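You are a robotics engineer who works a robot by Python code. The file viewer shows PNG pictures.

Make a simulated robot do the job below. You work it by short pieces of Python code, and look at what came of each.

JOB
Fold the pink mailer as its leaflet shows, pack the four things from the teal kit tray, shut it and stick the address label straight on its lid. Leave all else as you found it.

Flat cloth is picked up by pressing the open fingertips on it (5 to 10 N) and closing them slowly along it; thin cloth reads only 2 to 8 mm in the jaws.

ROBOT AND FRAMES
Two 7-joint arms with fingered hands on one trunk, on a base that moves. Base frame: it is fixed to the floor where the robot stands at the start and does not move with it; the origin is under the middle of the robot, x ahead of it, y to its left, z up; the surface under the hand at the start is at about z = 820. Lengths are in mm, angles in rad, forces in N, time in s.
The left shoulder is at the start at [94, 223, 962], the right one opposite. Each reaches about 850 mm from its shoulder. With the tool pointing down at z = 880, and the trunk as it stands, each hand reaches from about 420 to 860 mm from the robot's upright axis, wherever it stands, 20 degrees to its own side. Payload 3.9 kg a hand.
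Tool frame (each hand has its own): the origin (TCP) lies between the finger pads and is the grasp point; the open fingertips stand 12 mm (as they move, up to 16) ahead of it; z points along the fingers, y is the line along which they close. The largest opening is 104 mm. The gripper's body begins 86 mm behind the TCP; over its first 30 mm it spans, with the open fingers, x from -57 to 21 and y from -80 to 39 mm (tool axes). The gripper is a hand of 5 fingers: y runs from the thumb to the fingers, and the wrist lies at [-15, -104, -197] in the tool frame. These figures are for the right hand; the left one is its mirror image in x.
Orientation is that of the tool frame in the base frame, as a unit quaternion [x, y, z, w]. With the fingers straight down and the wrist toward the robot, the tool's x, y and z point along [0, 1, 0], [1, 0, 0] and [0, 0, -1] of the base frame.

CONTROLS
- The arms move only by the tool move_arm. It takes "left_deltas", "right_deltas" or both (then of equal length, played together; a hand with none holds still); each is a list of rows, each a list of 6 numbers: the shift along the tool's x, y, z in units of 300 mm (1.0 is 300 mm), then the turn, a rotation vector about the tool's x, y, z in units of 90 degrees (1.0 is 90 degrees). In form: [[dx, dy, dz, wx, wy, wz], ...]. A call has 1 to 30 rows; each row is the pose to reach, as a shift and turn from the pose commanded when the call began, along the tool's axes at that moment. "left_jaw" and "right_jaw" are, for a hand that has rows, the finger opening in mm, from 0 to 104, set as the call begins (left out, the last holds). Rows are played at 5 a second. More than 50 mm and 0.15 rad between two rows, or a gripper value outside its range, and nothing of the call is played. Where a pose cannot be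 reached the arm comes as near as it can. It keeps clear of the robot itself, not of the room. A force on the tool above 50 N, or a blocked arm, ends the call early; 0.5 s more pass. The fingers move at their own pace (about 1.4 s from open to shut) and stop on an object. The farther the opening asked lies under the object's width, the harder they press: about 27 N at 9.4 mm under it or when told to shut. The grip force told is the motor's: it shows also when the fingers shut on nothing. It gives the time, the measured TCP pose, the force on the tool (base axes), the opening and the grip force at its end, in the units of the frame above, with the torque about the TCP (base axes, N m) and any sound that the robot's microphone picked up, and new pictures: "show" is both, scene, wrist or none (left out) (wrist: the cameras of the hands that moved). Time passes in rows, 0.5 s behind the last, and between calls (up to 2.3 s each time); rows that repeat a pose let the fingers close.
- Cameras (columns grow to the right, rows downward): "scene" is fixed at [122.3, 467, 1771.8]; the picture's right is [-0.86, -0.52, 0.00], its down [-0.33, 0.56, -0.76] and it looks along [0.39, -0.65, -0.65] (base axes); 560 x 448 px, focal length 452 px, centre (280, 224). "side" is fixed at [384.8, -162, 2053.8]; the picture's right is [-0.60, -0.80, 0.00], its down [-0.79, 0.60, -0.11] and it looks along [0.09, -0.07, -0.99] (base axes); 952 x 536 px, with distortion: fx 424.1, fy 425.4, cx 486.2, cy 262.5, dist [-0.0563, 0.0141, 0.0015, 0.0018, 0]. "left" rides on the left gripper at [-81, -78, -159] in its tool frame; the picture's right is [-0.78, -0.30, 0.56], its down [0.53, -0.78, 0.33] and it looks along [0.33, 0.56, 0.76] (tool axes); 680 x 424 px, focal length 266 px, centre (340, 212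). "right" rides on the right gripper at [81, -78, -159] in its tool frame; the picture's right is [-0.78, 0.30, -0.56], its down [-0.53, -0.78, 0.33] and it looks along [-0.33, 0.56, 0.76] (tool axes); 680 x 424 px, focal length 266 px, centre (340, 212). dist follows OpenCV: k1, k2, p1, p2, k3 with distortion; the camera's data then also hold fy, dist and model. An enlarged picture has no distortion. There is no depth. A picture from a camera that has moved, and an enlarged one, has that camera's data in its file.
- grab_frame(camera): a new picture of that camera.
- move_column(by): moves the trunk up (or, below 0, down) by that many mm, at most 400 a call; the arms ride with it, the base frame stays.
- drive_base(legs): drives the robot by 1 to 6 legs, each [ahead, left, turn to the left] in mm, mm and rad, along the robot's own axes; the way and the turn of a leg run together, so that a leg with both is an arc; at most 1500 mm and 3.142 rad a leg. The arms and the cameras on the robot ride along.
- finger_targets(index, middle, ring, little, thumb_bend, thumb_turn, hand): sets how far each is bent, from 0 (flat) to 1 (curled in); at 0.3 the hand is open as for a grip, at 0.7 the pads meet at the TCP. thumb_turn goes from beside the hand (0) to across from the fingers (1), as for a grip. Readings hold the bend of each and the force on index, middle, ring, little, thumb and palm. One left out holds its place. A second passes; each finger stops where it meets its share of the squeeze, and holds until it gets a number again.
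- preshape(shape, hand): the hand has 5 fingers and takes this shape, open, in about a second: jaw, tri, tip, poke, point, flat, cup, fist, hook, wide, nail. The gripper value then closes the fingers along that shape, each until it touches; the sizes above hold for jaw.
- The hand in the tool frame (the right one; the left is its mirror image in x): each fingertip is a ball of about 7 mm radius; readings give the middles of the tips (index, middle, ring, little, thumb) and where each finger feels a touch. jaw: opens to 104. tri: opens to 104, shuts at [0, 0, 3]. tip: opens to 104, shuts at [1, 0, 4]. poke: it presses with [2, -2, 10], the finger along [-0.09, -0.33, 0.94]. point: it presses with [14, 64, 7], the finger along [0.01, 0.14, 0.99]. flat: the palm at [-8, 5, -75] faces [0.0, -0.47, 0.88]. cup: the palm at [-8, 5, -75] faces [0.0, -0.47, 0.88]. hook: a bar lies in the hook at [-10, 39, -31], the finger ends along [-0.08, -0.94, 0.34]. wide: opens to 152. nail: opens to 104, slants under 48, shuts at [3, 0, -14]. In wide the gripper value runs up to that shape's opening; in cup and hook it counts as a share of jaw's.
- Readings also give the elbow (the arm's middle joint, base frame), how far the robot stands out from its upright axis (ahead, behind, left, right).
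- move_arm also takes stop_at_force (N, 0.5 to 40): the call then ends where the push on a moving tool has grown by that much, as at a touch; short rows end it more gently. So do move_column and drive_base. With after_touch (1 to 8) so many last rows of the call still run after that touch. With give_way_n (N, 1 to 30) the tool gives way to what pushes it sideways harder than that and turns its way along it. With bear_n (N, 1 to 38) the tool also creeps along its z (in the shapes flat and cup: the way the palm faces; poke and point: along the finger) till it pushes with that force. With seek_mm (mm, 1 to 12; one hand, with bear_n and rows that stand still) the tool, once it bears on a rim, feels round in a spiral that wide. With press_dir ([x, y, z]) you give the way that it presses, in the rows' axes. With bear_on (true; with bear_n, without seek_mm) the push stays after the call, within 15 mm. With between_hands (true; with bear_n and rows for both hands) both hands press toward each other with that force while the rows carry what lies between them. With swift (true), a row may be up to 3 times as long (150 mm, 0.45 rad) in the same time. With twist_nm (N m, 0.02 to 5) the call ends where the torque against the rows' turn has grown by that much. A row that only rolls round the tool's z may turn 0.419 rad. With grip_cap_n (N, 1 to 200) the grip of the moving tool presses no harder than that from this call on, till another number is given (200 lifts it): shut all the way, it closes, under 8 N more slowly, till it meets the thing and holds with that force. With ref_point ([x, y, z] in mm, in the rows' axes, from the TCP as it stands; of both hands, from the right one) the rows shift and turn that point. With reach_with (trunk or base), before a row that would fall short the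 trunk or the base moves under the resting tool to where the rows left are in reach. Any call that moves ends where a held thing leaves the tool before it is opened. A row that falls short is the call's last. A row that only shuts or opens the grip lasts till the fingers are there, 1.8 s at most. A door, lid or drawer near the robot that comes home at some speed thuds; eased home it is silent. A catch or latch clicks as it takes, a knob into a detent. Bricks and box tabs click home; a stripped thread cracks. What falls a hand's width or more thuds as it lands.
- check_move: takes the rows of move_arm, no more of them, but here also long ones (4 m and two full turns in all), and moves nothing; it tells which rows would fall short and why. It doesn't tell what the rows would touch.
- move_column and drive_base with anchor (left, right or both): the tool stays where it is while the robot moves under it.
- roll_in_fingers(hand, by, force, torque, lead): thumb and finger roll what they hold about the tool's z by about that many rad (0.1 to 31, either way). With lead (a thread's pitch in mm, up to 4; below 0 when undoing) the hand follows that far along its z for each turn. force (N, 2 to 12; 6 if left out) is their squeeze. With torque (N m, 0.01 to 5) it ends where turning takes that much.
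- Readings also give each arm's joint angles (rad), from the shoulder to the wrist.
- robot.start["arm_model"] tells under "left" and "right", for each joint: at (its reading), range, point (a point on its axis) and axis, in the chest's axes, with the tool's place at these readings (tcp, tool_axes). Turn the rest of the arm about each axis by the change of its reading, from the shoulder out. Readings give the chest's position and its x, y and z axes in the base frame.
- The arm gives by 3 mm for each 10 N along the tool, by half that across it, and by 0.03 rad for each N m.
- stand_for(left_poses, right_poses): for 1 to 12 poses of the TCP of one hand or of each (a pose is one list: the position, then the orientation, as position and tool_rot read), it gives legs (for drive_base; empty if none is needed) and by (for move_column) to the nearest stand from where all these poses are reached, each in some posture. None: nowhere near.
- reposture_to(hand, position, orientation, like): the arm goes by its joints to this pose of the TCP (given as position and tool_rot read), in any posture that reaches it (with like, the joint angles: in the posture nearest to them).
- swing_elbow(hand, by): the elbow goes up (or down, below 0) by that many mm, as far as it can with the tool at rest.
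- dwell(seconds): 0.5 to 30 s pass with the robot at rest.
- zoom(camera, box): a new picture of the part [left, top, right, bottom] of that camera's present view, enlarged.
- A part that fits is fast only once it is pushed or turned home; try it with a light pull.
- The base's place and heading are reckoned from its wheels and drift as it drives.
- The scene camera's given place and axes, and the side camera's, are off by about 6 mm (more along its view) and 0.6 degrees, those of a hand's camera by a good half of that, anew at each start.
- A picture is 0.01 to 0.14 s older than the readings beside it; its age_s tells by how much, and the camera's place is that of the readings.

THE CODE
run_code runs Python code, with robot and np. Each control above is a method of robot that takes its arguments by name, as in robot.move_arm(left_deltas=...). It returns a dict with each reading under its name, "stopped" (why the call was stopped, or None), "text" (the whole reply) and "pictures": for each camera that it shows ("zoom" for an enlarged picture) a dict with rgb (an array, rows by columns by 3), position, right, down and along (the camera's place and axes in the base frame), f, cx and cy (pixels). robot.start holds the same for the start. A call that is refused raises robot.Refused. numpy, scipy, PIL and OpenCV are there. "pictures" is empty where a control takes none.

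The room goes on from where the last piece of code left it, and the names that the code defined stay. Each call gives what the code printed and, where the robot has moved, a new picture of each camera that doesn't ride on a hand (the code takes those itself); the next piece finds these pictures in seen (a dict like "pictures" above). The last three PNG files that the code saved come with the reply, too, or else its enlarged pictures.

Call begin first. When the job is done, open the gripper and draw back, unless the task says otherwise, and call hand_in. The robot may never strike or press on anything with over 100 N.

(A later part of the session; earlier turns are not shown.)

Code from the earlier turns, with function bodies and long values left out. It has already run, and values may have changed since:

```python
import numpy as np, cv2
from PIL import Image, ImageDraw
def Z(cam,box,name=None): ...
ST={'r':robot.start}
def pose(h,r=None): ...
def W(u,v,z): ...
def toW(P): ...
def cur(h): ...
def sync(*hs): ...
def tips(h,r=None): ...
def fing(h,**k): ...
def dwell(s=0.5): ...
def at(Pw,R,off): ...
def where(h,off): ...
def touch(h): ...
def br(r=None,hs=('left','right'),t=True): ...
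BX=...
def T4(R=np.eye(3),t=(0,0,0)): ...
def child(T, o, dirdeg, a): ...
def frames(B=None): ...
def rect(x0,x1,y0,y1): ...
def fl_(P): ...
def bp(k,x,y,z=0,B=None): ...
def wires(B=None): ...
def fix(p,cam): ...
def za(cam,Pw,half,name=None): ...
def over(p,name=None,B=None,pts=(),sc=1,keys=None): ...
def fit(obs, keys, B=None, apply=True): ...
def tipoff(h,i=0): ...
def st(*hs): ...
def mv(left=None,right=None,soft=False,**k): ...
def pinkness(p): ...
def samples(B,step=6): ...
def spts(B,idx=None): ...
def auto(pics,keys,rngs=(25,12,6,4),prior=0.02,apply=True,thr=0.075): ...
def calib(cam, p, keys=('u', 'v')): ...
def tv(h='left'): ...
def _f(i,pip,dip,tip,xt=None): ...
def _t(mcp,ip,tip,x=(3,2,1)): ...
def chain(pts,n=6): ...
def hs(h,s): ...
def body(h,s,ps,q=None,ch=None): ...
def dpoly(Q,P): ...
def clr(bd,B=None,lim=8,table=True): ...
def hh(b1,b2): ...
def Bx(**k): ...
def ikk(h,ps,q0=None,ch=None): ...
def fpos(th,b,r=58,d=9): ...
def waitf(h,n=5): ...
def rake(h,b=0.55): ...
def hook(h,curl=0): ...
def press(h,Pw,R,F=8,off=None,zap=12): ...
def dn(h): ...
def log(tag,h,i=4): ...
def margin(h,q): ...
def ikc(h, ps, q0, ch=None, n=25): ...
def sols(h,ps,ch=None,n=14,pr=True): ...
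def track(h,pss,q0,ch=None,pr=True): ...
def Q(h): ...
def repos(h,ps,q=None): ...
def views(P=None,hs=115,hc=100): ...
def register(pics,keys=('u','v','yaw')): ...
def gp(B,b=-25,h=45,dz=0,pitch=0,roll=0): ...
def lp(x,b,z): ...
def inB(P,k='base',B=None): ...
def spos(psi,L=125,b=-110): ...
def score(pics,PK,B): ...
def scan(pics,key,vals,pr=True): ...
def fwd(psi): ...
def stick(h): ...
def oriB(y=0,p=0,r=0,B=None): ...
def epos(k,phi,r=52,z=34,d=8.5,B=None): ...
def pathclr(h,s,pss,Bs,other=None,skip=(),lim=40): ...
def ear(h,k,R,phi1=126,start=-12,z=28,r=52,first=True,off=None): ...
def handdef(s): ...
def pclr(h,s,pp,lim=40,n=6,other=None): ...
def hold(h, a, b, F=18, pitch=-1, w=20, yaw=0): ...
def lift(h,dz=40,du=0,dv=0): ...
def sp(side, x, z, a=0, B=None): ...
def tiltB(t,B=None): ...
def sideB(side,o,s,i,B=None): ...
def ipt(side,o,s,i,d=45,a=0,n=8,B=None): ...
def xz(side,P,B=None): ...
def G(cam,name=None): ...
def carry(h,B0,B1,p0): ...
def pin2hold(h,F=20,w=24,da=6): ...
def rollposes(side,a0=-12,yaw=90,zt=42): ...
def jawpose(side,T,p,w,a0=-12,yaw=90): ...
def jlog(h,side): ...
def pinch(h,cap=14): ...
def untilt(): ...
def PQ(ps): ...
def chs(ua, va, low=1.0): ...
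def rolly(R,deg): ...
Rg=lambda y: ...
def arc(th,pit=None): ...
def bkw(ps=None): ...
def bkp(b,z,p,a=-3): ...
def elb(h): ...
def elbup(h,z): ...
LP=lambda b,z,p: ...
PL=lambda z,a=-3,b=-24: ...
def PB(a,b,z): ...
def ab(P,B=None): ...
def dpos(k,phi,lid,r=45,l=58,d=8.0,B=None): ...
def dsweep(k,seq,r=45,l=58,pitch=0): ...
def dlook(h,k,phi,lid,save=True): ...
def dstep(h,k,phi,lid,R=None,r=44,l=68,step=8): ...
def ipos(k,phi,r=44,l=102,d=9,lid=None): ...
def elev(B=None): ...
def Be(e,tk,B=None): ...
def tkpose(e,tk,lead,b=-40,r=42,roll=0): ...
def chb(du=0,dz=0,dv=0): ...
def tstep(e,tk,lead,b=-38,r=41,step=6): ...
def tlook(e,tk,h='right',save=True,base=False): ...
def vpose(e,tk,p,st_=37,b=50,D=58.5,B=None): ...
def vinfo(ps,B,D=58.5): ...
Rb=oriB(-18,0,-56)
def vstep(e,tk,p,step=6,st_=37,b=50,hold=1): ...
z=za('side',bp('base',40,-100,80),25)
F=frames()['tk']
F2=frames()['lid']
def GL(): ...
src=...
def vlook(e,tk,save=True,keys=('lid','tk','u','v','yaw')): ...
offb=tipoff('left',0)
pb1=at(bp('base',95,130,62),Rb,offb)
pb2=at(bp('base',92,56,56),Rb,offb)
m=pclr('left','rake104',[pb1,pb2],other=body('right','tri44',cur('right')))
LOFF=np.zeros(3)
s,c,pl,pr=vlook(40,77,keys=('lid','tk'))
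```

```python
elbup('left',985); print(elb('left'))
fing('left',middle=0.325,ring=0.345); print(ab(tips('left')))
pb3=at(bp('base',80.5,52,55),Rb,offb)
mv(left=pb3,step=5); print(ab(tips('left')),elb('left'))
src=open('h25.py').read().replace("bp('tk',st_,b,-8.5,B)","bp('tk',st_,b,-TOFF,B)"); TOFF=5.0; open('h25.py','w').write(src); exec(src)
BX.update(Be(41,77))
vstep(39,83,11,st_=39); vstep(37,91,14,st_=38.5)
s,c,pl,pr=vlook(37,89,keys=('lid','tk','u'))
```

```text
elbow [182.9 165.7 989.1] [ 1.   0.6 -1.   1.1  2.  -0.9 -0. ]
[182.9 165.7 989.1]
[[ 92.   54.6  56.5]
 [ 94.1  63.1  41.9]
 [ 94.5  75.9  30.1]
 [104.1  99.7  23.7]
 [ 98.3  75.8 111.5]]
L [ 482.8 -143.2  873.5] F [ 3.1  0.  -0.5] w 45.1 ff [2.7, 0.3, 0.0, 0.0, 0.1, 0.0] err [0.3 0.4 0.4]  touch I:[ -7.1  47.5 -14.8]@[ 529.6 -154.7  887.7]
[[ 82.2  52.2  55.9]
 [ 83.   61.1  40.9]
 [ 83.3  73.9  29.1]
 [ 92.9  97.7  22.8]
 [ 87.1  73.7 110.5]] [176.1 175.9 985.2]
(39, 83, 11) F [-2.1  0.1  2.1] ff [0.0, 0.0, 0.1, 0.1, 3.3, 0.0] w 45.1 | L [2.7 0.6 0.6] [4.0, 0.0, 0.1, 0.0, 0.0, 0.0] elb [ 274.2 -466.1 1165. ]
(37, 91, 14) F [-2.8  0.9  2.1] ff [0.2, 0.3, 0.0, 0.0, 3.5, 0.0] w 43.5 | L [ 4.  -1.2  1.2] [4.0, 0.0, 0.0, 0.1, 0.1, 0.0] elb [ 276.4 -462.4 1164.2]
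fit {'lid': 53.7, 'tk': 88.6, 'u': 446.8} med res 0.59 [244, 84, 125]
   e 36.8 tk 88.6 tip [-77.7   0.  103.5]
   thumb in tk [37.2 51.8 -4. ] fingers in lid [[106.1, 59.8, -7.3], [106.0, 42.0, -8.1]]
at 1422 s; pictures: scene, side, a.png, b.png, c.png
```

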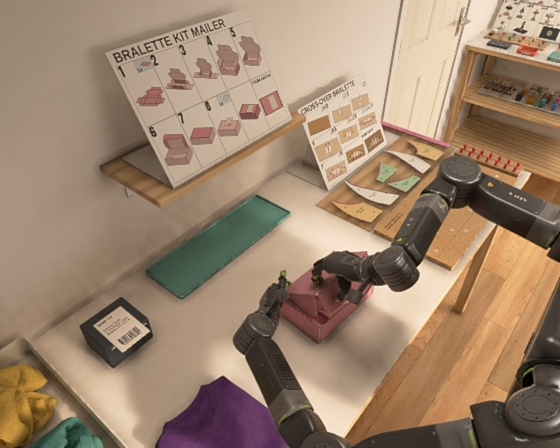

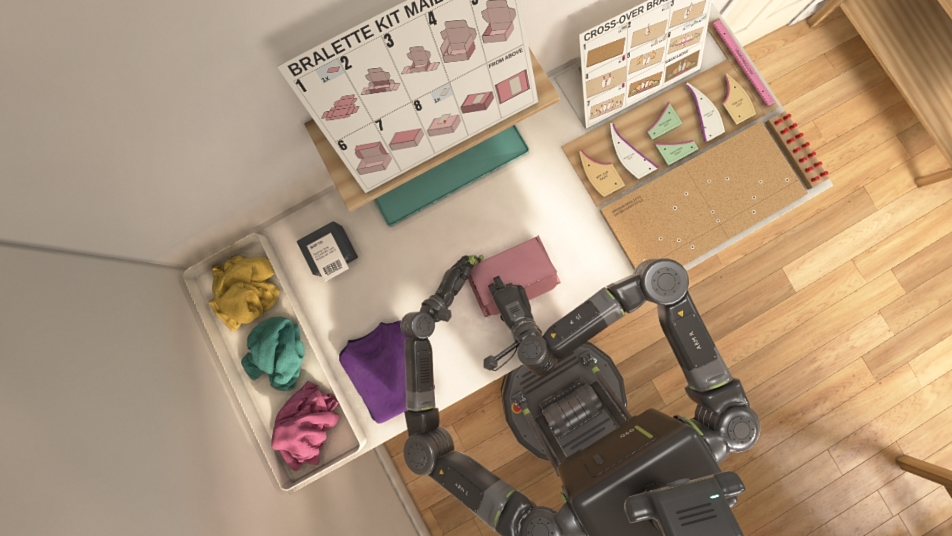

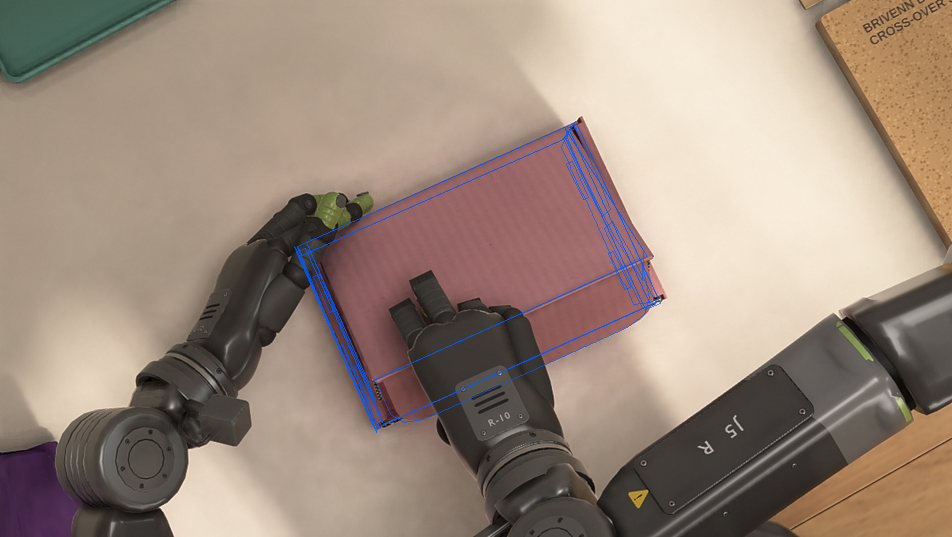

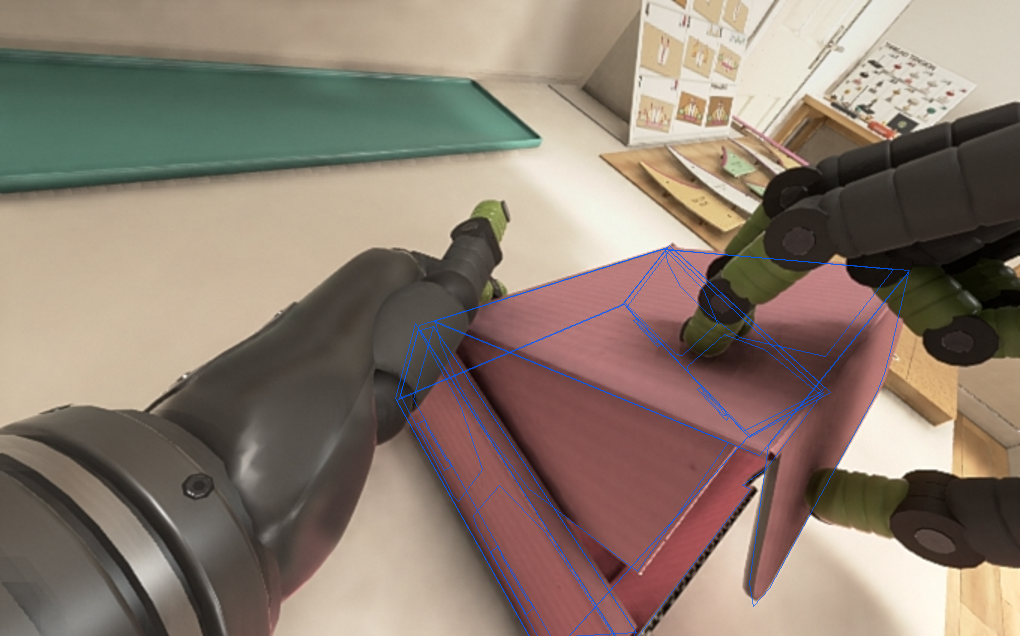

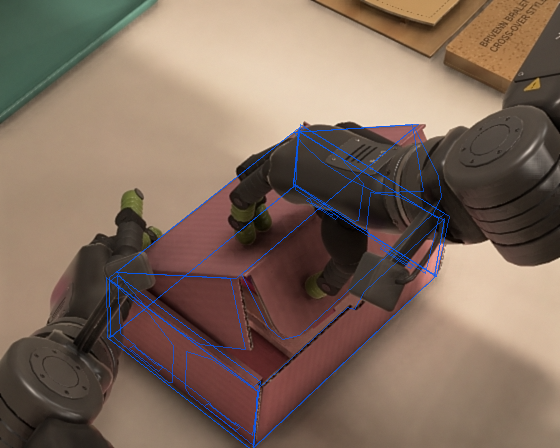

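```python
vstep(34,100,17,st_=37.5,step=4); vstep(30,107,21,st_=37,step=4)
s,c,pl,pr=vlook(30,104,keys=('lid','tk','u'))
over(pr,'a.png',sc=1.5)
z=za('scene',bp('base',-65,70,75),22); over(z,'c.png')
```

```text
(34, 100, 17) F [-3.3 -0.1  2. ] ff [0.2, 0.1, 0.0, 0.0, 3.8, 0.1] w 45.4 | L [ 4.  -0.6 -0.1] [3.8, 0.1, 0.0, 0.0, 0.0, 0.0] elb [ 276.  -460.2 1159. ]
(30, 107, 21) F [-4.3  0.6  3. ] ff [0.0, 0.0, 0.1, 0.1, 4.5, 0.0] w 41.0 | L [ 4.1 -0.8  0.4] [3.9, 0.1, 0.0, 0.0, 0.0, 0.1] elb [ 274.4 -454.3 1156.9]
fit {'lid': 60.5, 'tk': 102.6, 'u': 446.9} med res 0.75 [279, 106, 98]
   e 30.0 tk 102.6 tip [-67.1  -0.   79.2]
   thumb in tk [38.6 49.8 -4. ] fingers in lid [[98.9, 57.8, -7.9], [97.7, 40.6, -8.9]]
at 1425 s; pictures: scene, side, b.png, a.png, c.png
```

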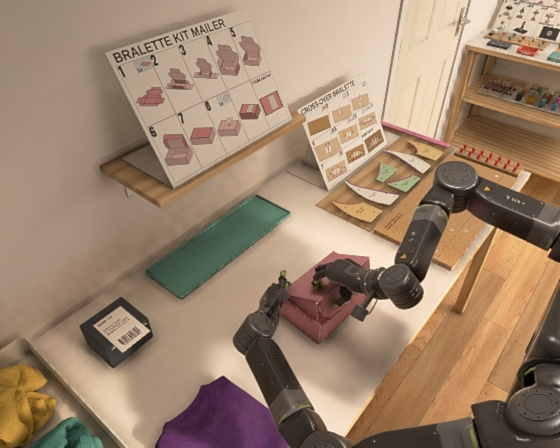

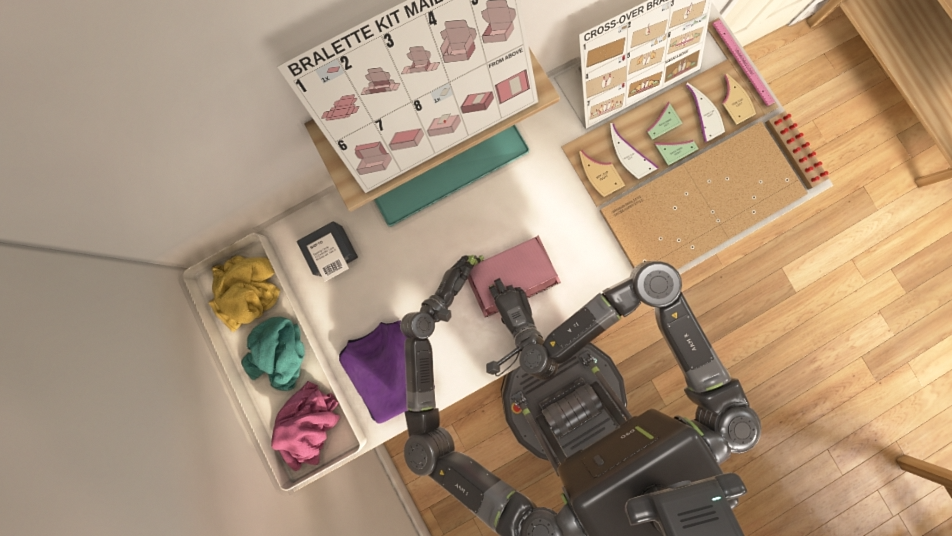

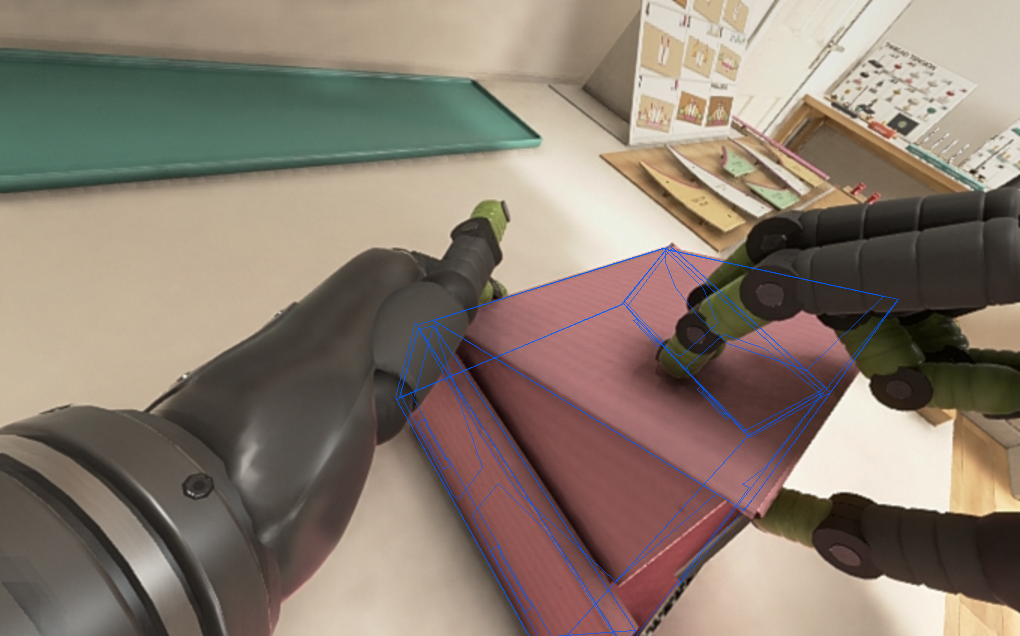

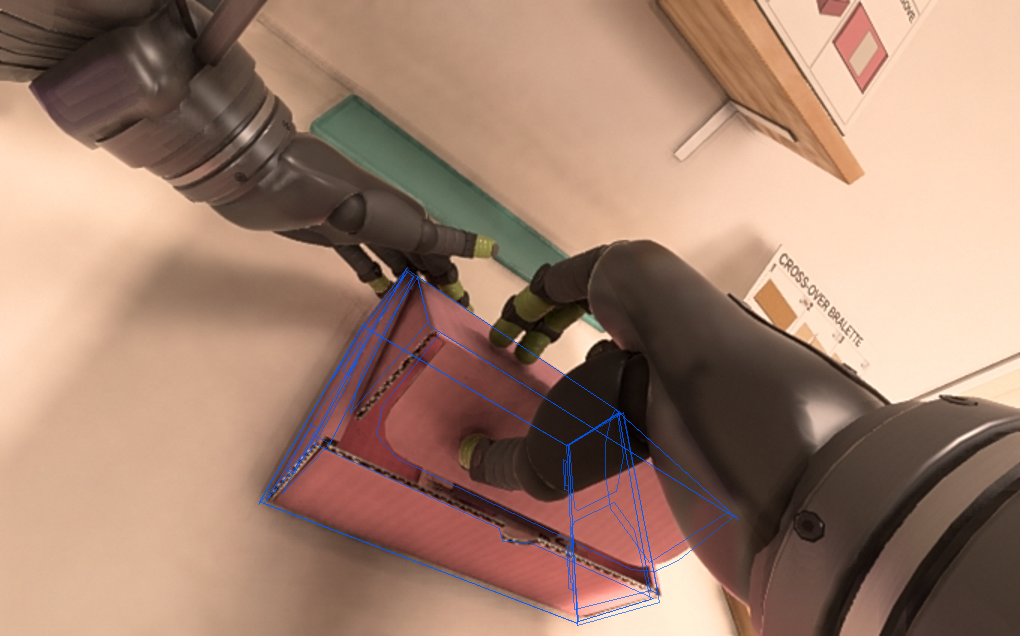

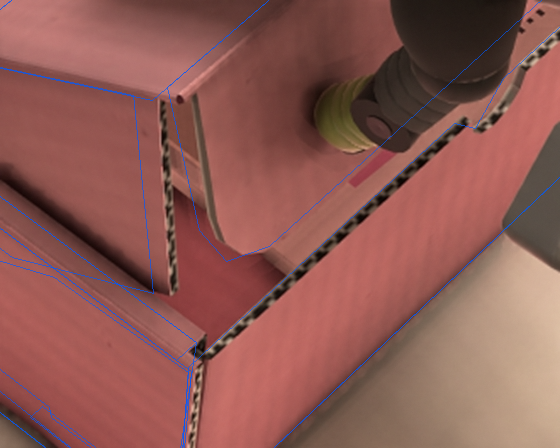

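```python
vstep(27,108.5,24,st_=37,step=3)
s,c,pl,pr=vlook(27,104,keys=('lid','tk','u'),save=False)
Z('left',[390,310,560,424],'a.png'); Z('right',[190,250,460,420],'b.png')
z=za('scene',bp('base',-65,70,75),22); over(z,'c.png')
```

```text
(27, 108.5, 24) F [-3.   0.5  1. ] ff [0.1, 0.1, 0.2, 0.1, 3.5, 0.1] w 43.2 | L [ 4.2 -1.   0.2] [3.5, 0.1, 0.0, 0.1, 0.1, 0.1] elb [ 275.3 -452.  1150.7]
fit {'lid': 63.1, 'tk': 100.6, 'u': 446.8} med res 0.71 [288, 135, 104]
   e 27.4 tk 100.6 tip [-69.5  -0.   73.4]
   thumb in tk [39.  51.1 -2.1] fingers in lid [[97.5, 59.4, -6.2], [96.3, 42.2, -7.2]]
at 1426 s; pictures: scene, side, a.png, b.png, c.png
```

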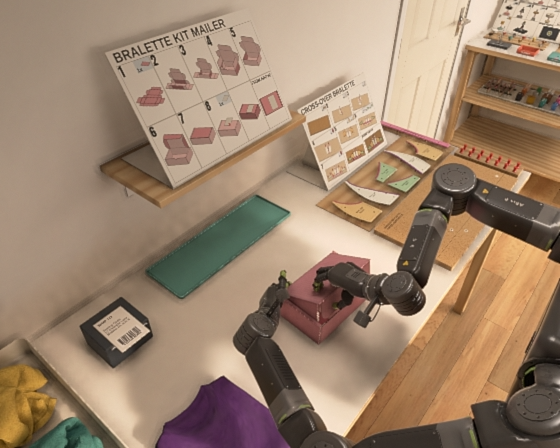

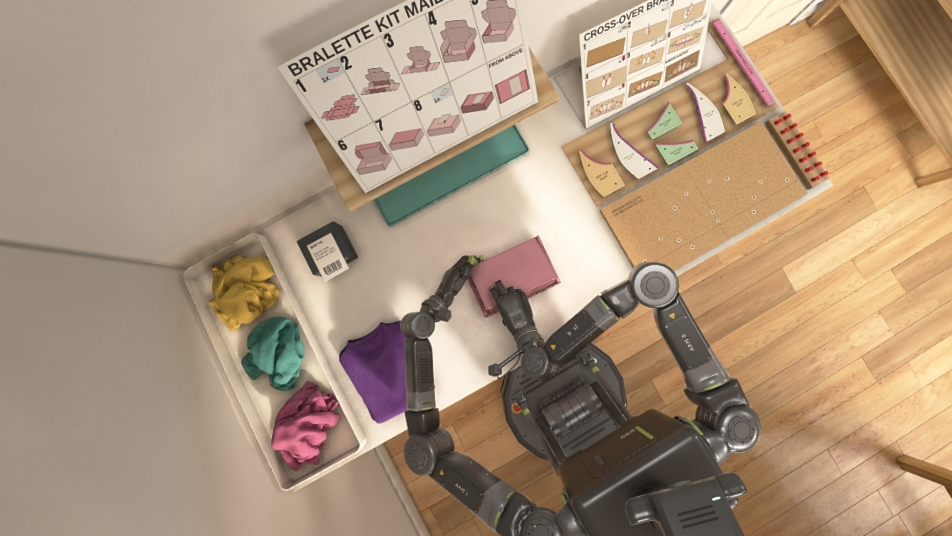

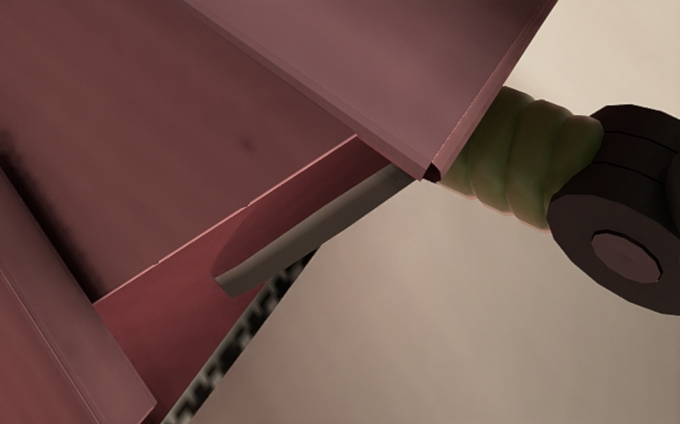

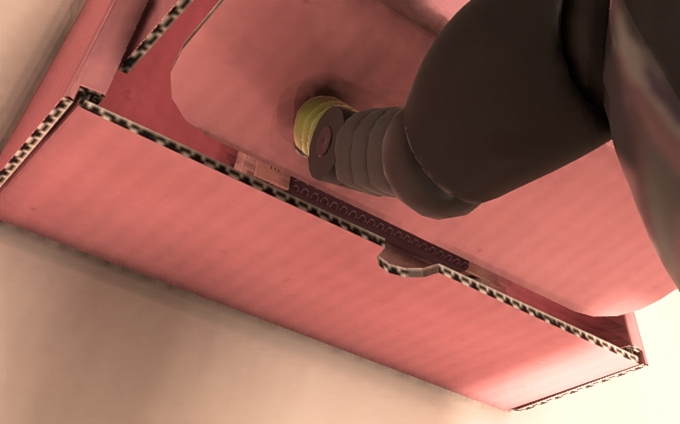

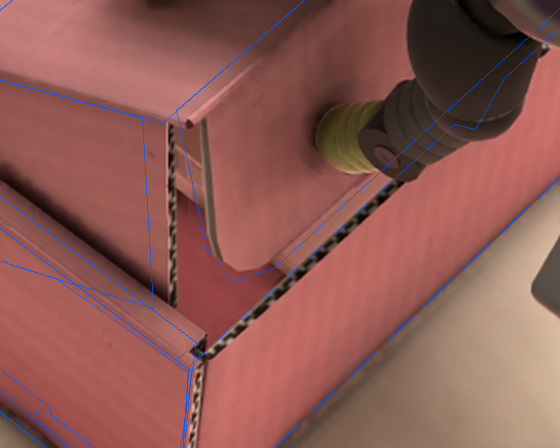

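```python
vstep(23.5,107.5,27,st_=37,step=3)
Z('left',[390,310,560,424],'a.png')
vstep(20.5,105,29.5,st_=36.5,step=3)
Z('right',[190,250,460,420],'b.png')
s,c,pl,pr=vlook(20.5,101,keys=('lid','tk','u'),save=False)
z=za('scene',bp('base',-65,70,75),22); over(z,'c.png')
```

```text
(23.5, 107.5, 27) F [-2.5  1.4  2.3] ff [0.2, 0.1, 0.0, 0.1, 2.8, 0.0] w 44.7 | L [ 3.4  0.2 -0.6] [2.8, 0.0, 0.1, 0.0, 0.1, 0.1] elb [ 274.3 -442.2 1146.5]
(20.5, 105, 29.5) F [-1.7  0.6  1.2] ff [0.3, 0.2, 0.1, 0.0, 2.6, 0.0] w 42.3 | L [ 3.2 -0.9  0.1] [2.8, 0.0, 0.0, 0.0, 0.0, 0.1] elb [ 274.7 -439.4 1143.8]
fit {'lid': 68.5, 'tk': 100.0, 'u': 446.7} med res 0.81 [287, 131, 109]
   e 22.0 tk 100.0 tip [-69.9  -0.   60. ]
   thumb in tk [41.5 50.8 -1.9] fingers in lid [[97.3, 59.1, -4.9], [96.9, 42.6, -5.3]]
at 1428 s; pictures: scene, side, a.png, b.png, c.png
```

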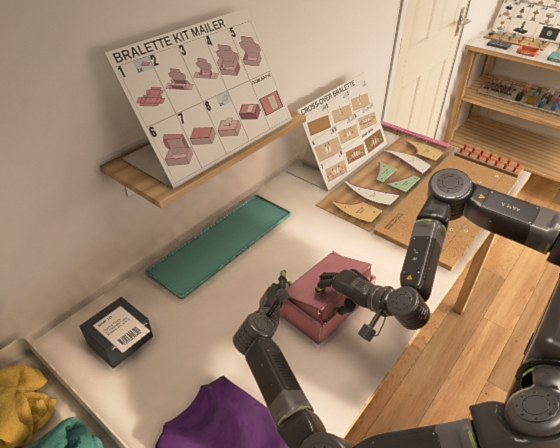

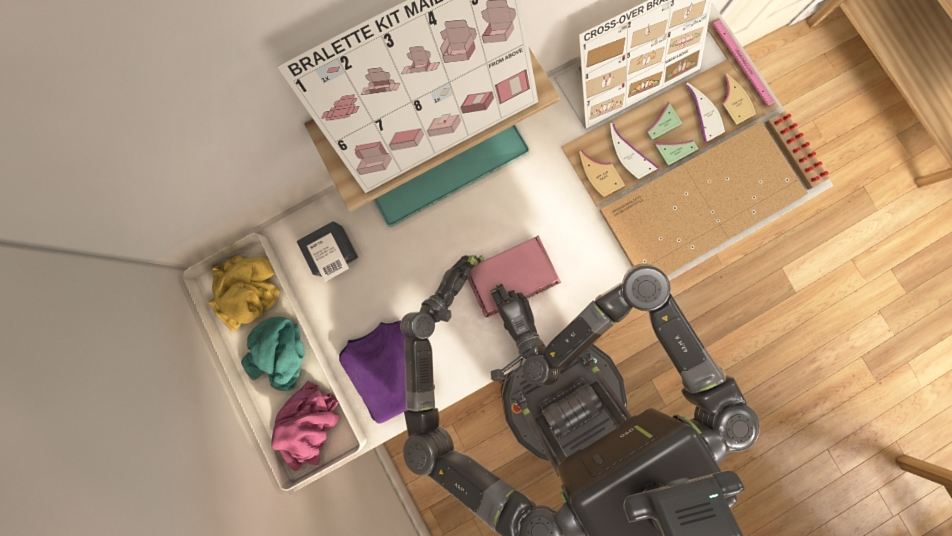

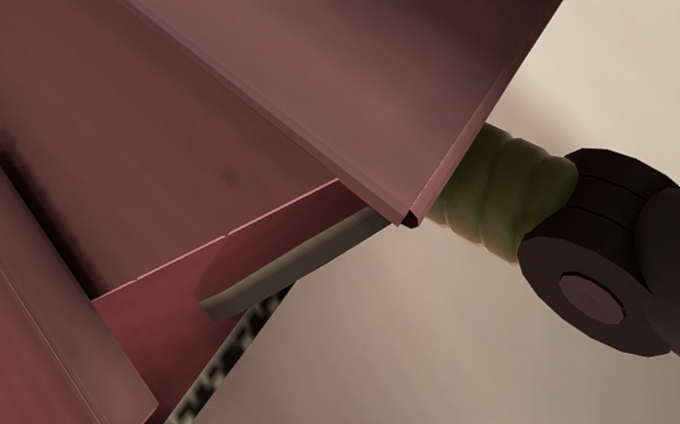

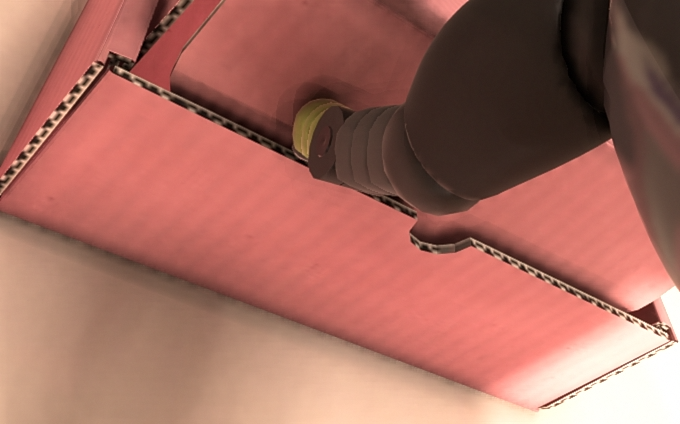

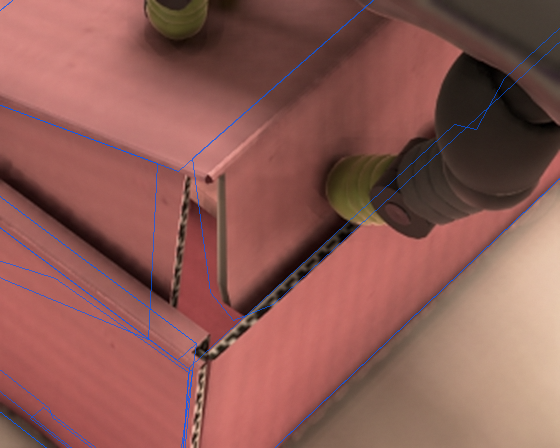

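```python
print(ST['r']['right_bend'])
fing('right',thumb_bend=0.28); br(hs=['right']); print(ab(tips('right')))
mv(left=at(bp('base',90,52,55),Rb,offb),step=6,quiet=True)
offm=(tipoff('right',0)+tipoff('right',1))/2
F2=frames()['lid']; q0=(toW(pose('right')[0]+pose('right')[1]@offm)-F2[:3,3])@F2[:3,:3]; print(q0)
def lpose(e,p,l=99,b=50): 
    B=Be(e,90); return at(bp('lid',l,b,-6,B),oriB(0,p),offm)
for e,p in ((16,27),(11,24),(6,21)):
    mv(right=lpose(e,p),step=4,rstep=0.06,hold=1,quiet=True); log(e,'right',0)
BX.update(Be(6,92)); 
z=za('scene',bp('base',-20,20,60),45); over(z,'c.png'); over(G('right'),'a.png',sc=1.5); over(G('left'),'b.png',sc=1.5)
```

```text
[0.53, 0.53, 0.95, 0.96, 0.55, 1.0]
R [ 407.  -162.3  919.6] F [-0.7 -0.   0.1] w 76.9 ff [0.1, 0.0, 0.0, 0.0, 0.0, 0.0] err [-2.3  0.1 -0.7] 
[[-18.   58.2 108.6]
 [-17.4  41.7 108.8]
 [-77.8  25.2 142.7]
 [-83.1  13.8 148.2]
 [-98.7  44.2  68.1]]
[98.3 50.3 -3.6]
16 [ 431.1 -153.4  923.4] F [ 1.1 -1.9  2. ] [0.9, 1.2, 0.1, 0.0, 0.1, 0.0] | other [-0.3 -0.1  0. ] [('I', [9.0, 26.1, 8.2]), ('M', [-6.5, 28.5, 11.7])]
11 [ 428.9 -156.1  914.2] F [0.5 0.8 3.5] [0.5, 2.0, 0.0, 0.1, 0.1, 0.0] | other [0.6 0.8 1. ] [('I', [9.0, 26.2, 8.6]), ('M', [-7.3, 29.1, 12.4])]
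6 [ 426.1 -155.5  907. ] F [ 0.7 -0.4  2.7] [0.1, 2.1, 0.0, 0.1, 0.0, 0.0] | other [ 0.2 -0.2 -0.2] [('M', [-8.0, 29.3, 12.3])]
at 1433 s; pictures: scene, side, c.png, a.png, b.png
```

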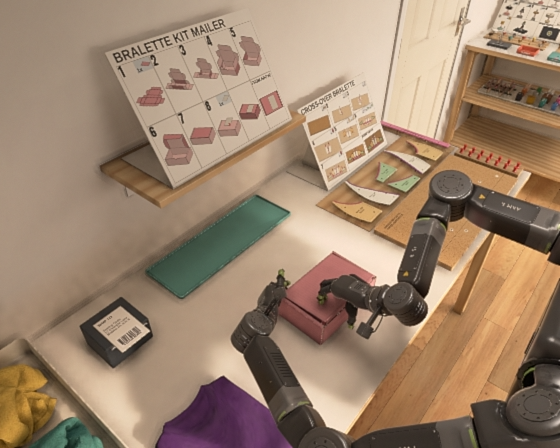

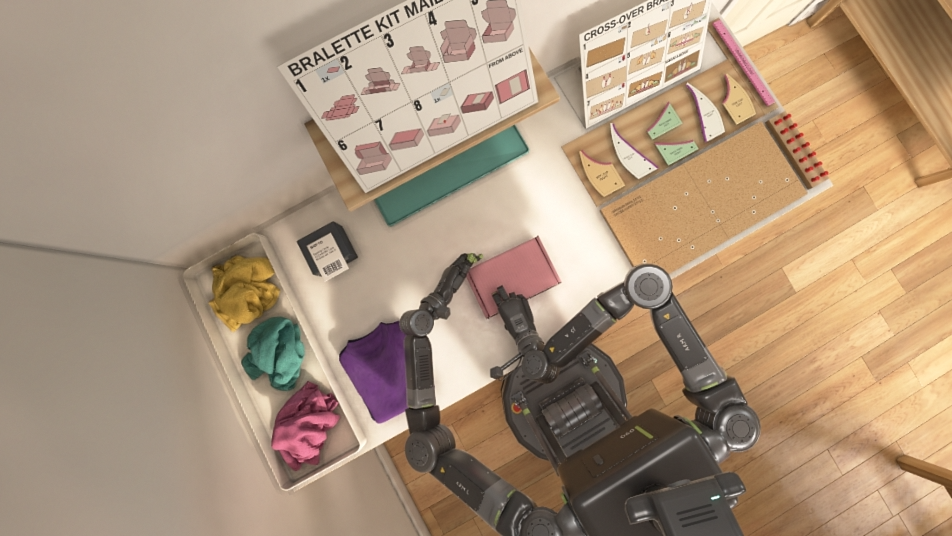

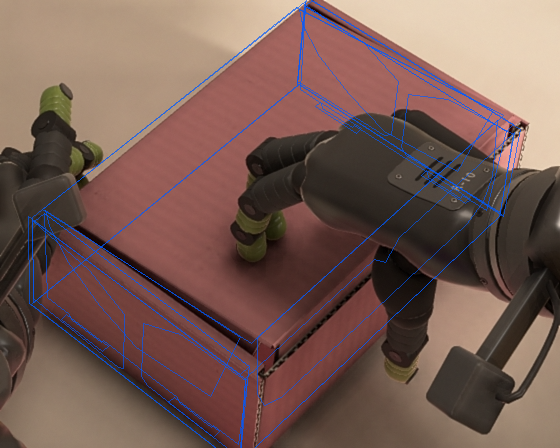

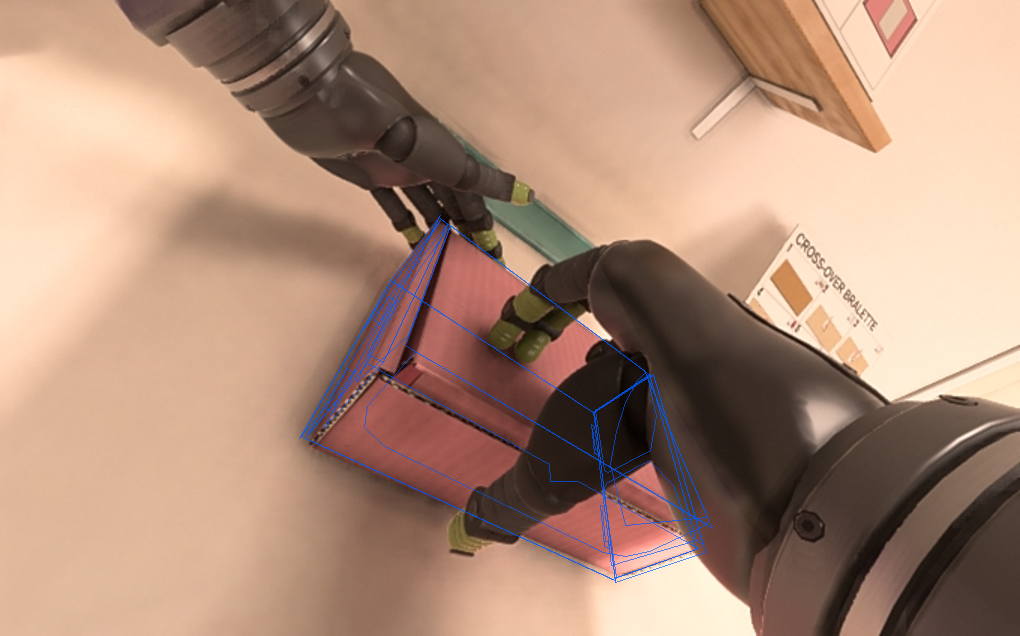

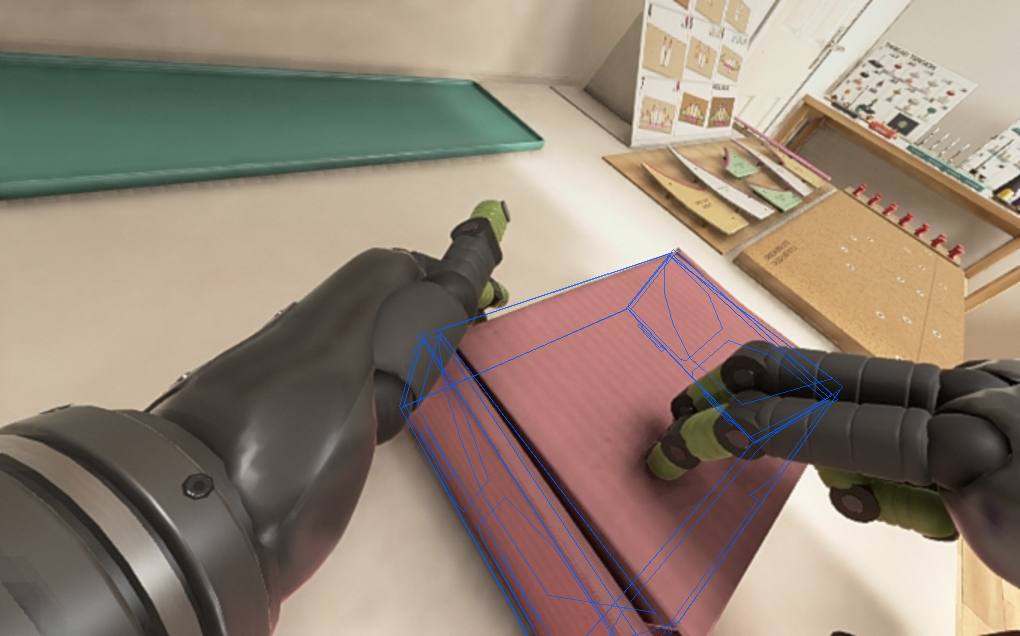

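```python
for e in (3,0.5,-1.5,-3.5):
    r=mv(right=lpose(e,20),step=1.5,hold=1,quiet=True,stop_at_force=4); log(e,'right',1)
    if r.get('stopped'): break
dwell(1); log('rest','right',1)
z=za('scene',bp('base',-20,20,60),45,'c.png'); G('right','a.png'); Z('right',[180,150,480,400],'b.png');
```

```text
3 [ 424.7 -172.6  902.3] F [0. 0. 3.] [0.1, 1.9, 0.0, 0.1, 0.1, 0.0] | other [-0.4  0.5  0.3] [('M', [-8.4, 29.1, 11.9])]
0.5 [ 424.5 -171.5  898.3] F [ 0.1 -0.7  4.2] [0.0, 3.2, 0.0, 0.0, 0.0, 0.0] | other [0.1 0.1 0.6] [('M', [-8.8, 29.2, 12.7])]
R [ 396.9 -159.5  890.6] F [-0.3 -0.3  2.7] w 75.8 ff [0.1, 2.1, 0.0, 0.0, 0.0, 0.1]   touch M:[-9.3 28.6 12. ]@[ 426.8 -171.9  889.5]
  STOP: stopped in row 4 (right hand): the force on the tool changed by as much as was asked; the commanded pose now l
-1.5 [ 425.7 -170.9  897.4] F [-0.3 -0.3  2.7] [0.1, 2.1, 0.0, 0.0, 0.0, 0.1] | other [-0.8  0.4  0. ] [('M', [-9.3, 28.6, 12.0])]
rest [ 425.7 -170.9  897.4] F [ 0.3 -0.4  1.9] [0.0, 1.8, 0.0, 0.0, 0.0, 0.0] | other [ 0.1 -0.1 -0.2] [('M', [-9.5, 28.8, 11.7])]
at 1438 s; pictures: scene, side, c.png, a.png, b.png
```

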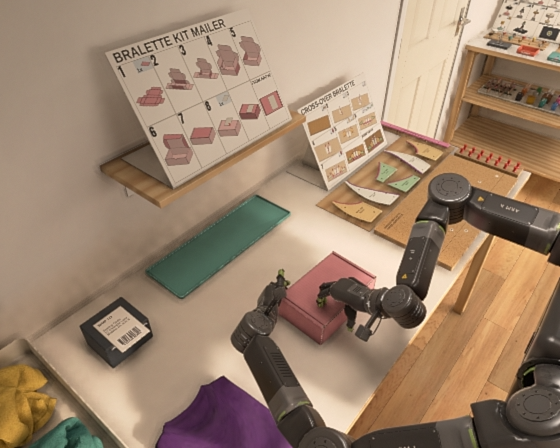

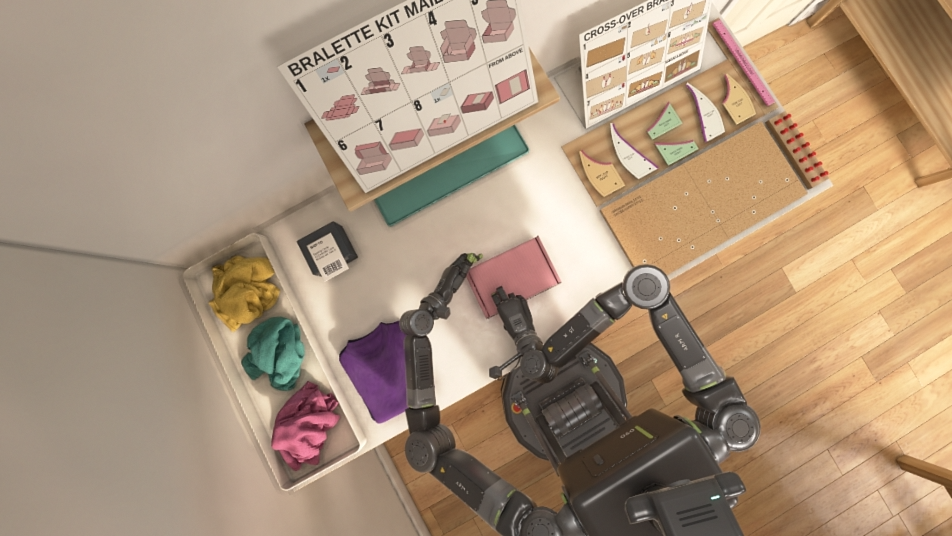

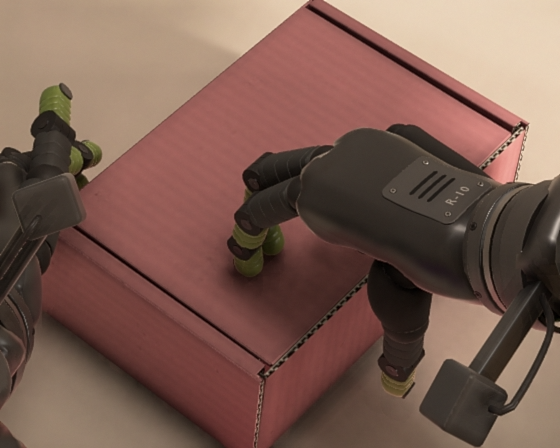

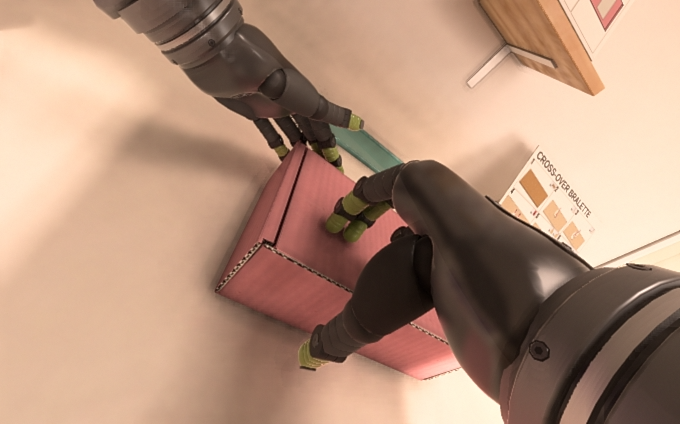

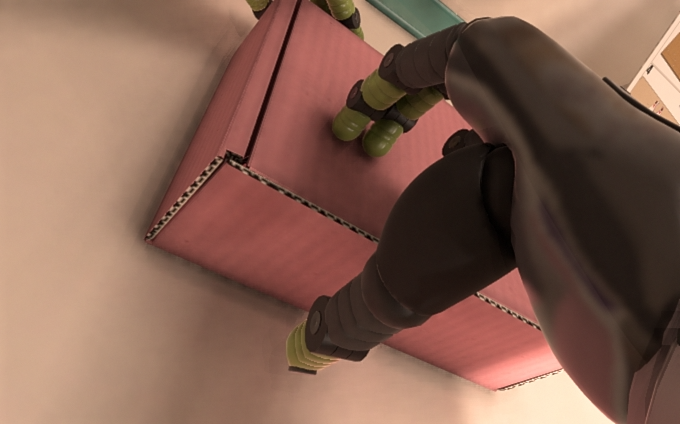

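```python
sync('right'); mv(right=(None,None),hold=12,bear_n=8,press_dir=dn('right')); log('pressed','right',1)
z0=za('scene',bp('base',-65,95,65),14)
sync('right'); p0=cur('right'); mv(right=(p0[0]+[0,0,6],None),step=1.5,quiet=True); log('up6','right',1)
lift('right',45); dwell(3)
z1=za('scene',bp('base',-65,95,65),14)
Image.fromarray(np.hstack([z0['rgb'],z1['rgb']]).astype(np.uint8)).save('a.png')
G('right','b.png'); 
```

```text
R [ 395.6 -160.3  889.2] F [-0.7 -1.6  7. ] w 75.8 ff [2.0, 5.7, 0.1, 0.0, 0.0, 0.0]   touch I:[12.8 30.4 13. ]@[ 429.8 -150.9  888. ] M:[-8.6 29.4 11.8]@[ 426.3 -172.1  888.8]
pressed [ 424.3 -171.7  896.2] F [-0.7 -1.6  7. ] [2.0, 5.7, 0.1, 0.0, 0.0, 0.0] | other [ 0.   0.1 -0. ] [('I', [12.8, 30.4, 13.0]), ('M', [-8.6, 29.4, 11.8])]
up6 [ 425.1 -171.   898.2] F [ 1.2 -0.8  0.2] [0.0, 1.0, 0.0, 0.0, 0.0, 0.1] | other [-1.   0.1 -0.1] [('M', [-8.9, 28.4, 11.6])]
at 1446 s; pictures: scene, side, a.png, b.png
```

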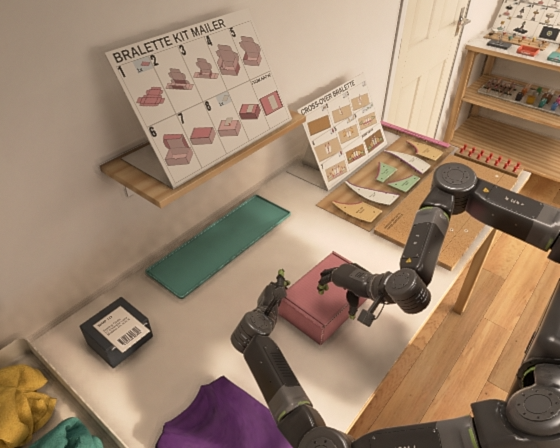

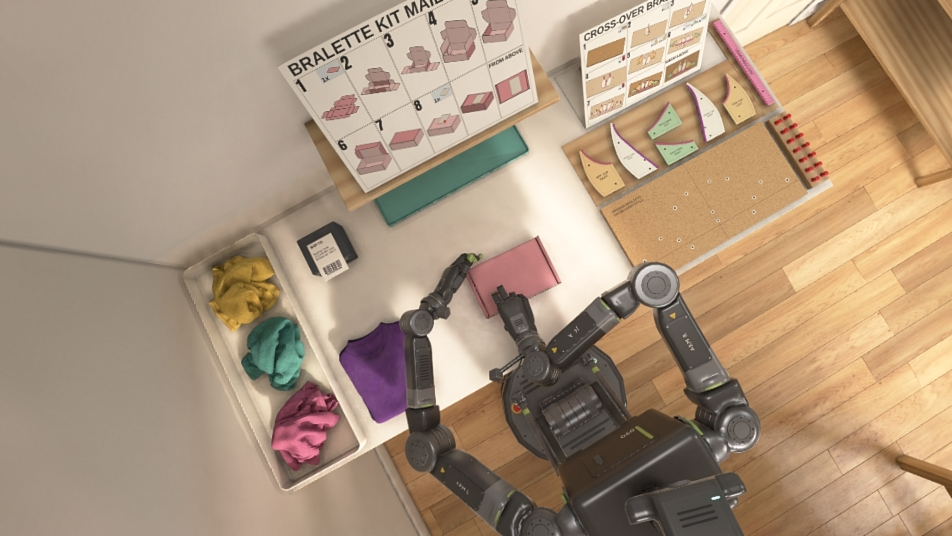

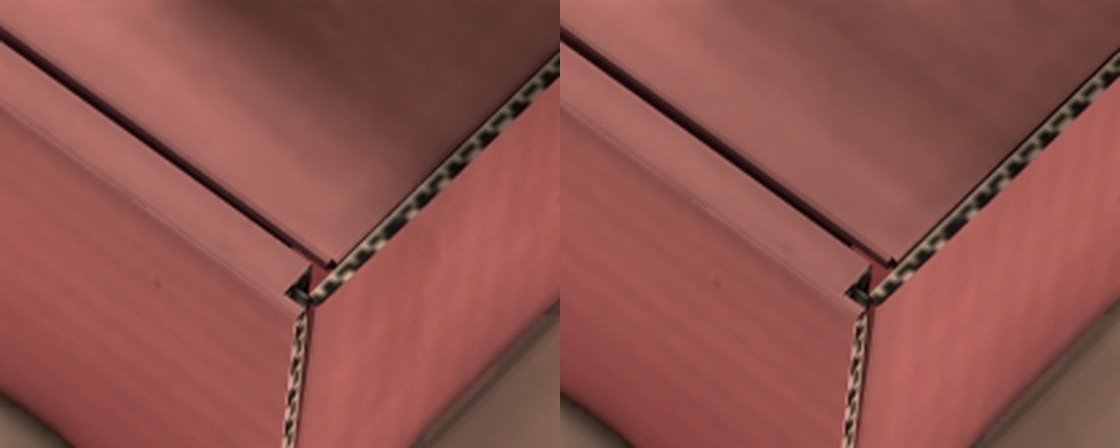

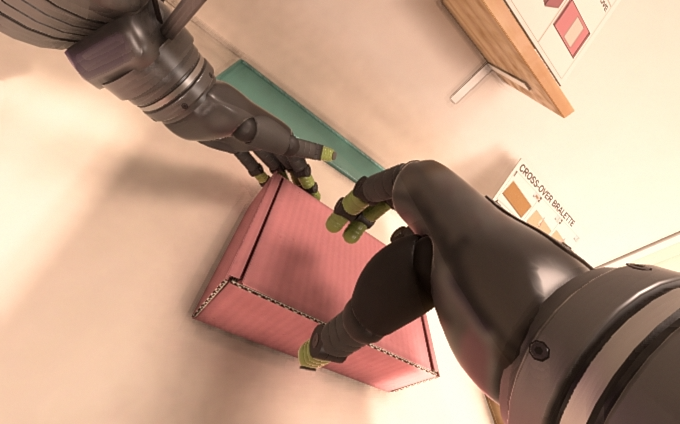

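```python
lift('right',50); mv(right=(PB(-40,-190,1010),oriB(15,5)),step=30,quiet=True); st('right')
elbup('left',1000)
pl1=at(bp('base',100,160,140),Rb,offb); pl2=(PB(20,260,1030),oriB(-10,5))
BX.update(Be(-0.5,90))
m=pclr('left','rake104',[pl1,pl2],other=body('right','tri44',cur('right'))); assert m>5
mv(left=[pl1,pl2],step=35,rstep=0.14); st('left'); print(elb('left'))
s,c=views(P=bp('base',0,0,60),hs=55,hc=55); auto([s],['u','v','yaw'],rngs=(10,6,4)); over(s,'a.png',keys=['lid','ls','rs','f'])
Z('side',[400,45,570,141],'b.png')
za('side',(750,200,900),35,'c.png');
```

```text
elbow [184.1 174.4 998.2] [ 1.1  0.6 -1.1  1.2  2.1 -0.8 -0. ]
left clear [(9.7, 'b', 'I'), (265.9, 'T', 'I'), (99,), (278.2, 'cam', 'cam')]
L [ 491.8   40.9 1030.3] F [0.5 0.9 0. ] w 44.6 ff [0.0, 0.0, 0.0, 0.1, 0.0, 0.1] err [0.5 0.2 0.3] 
[ 149.   264.2 1143.7]
fit {'u': 444.4, 'v': -216.9, 'yaw': -3.7} med res 0.44 [398]
at 1454 s; pictures: scene, side, a.png, b.png, c.png
```

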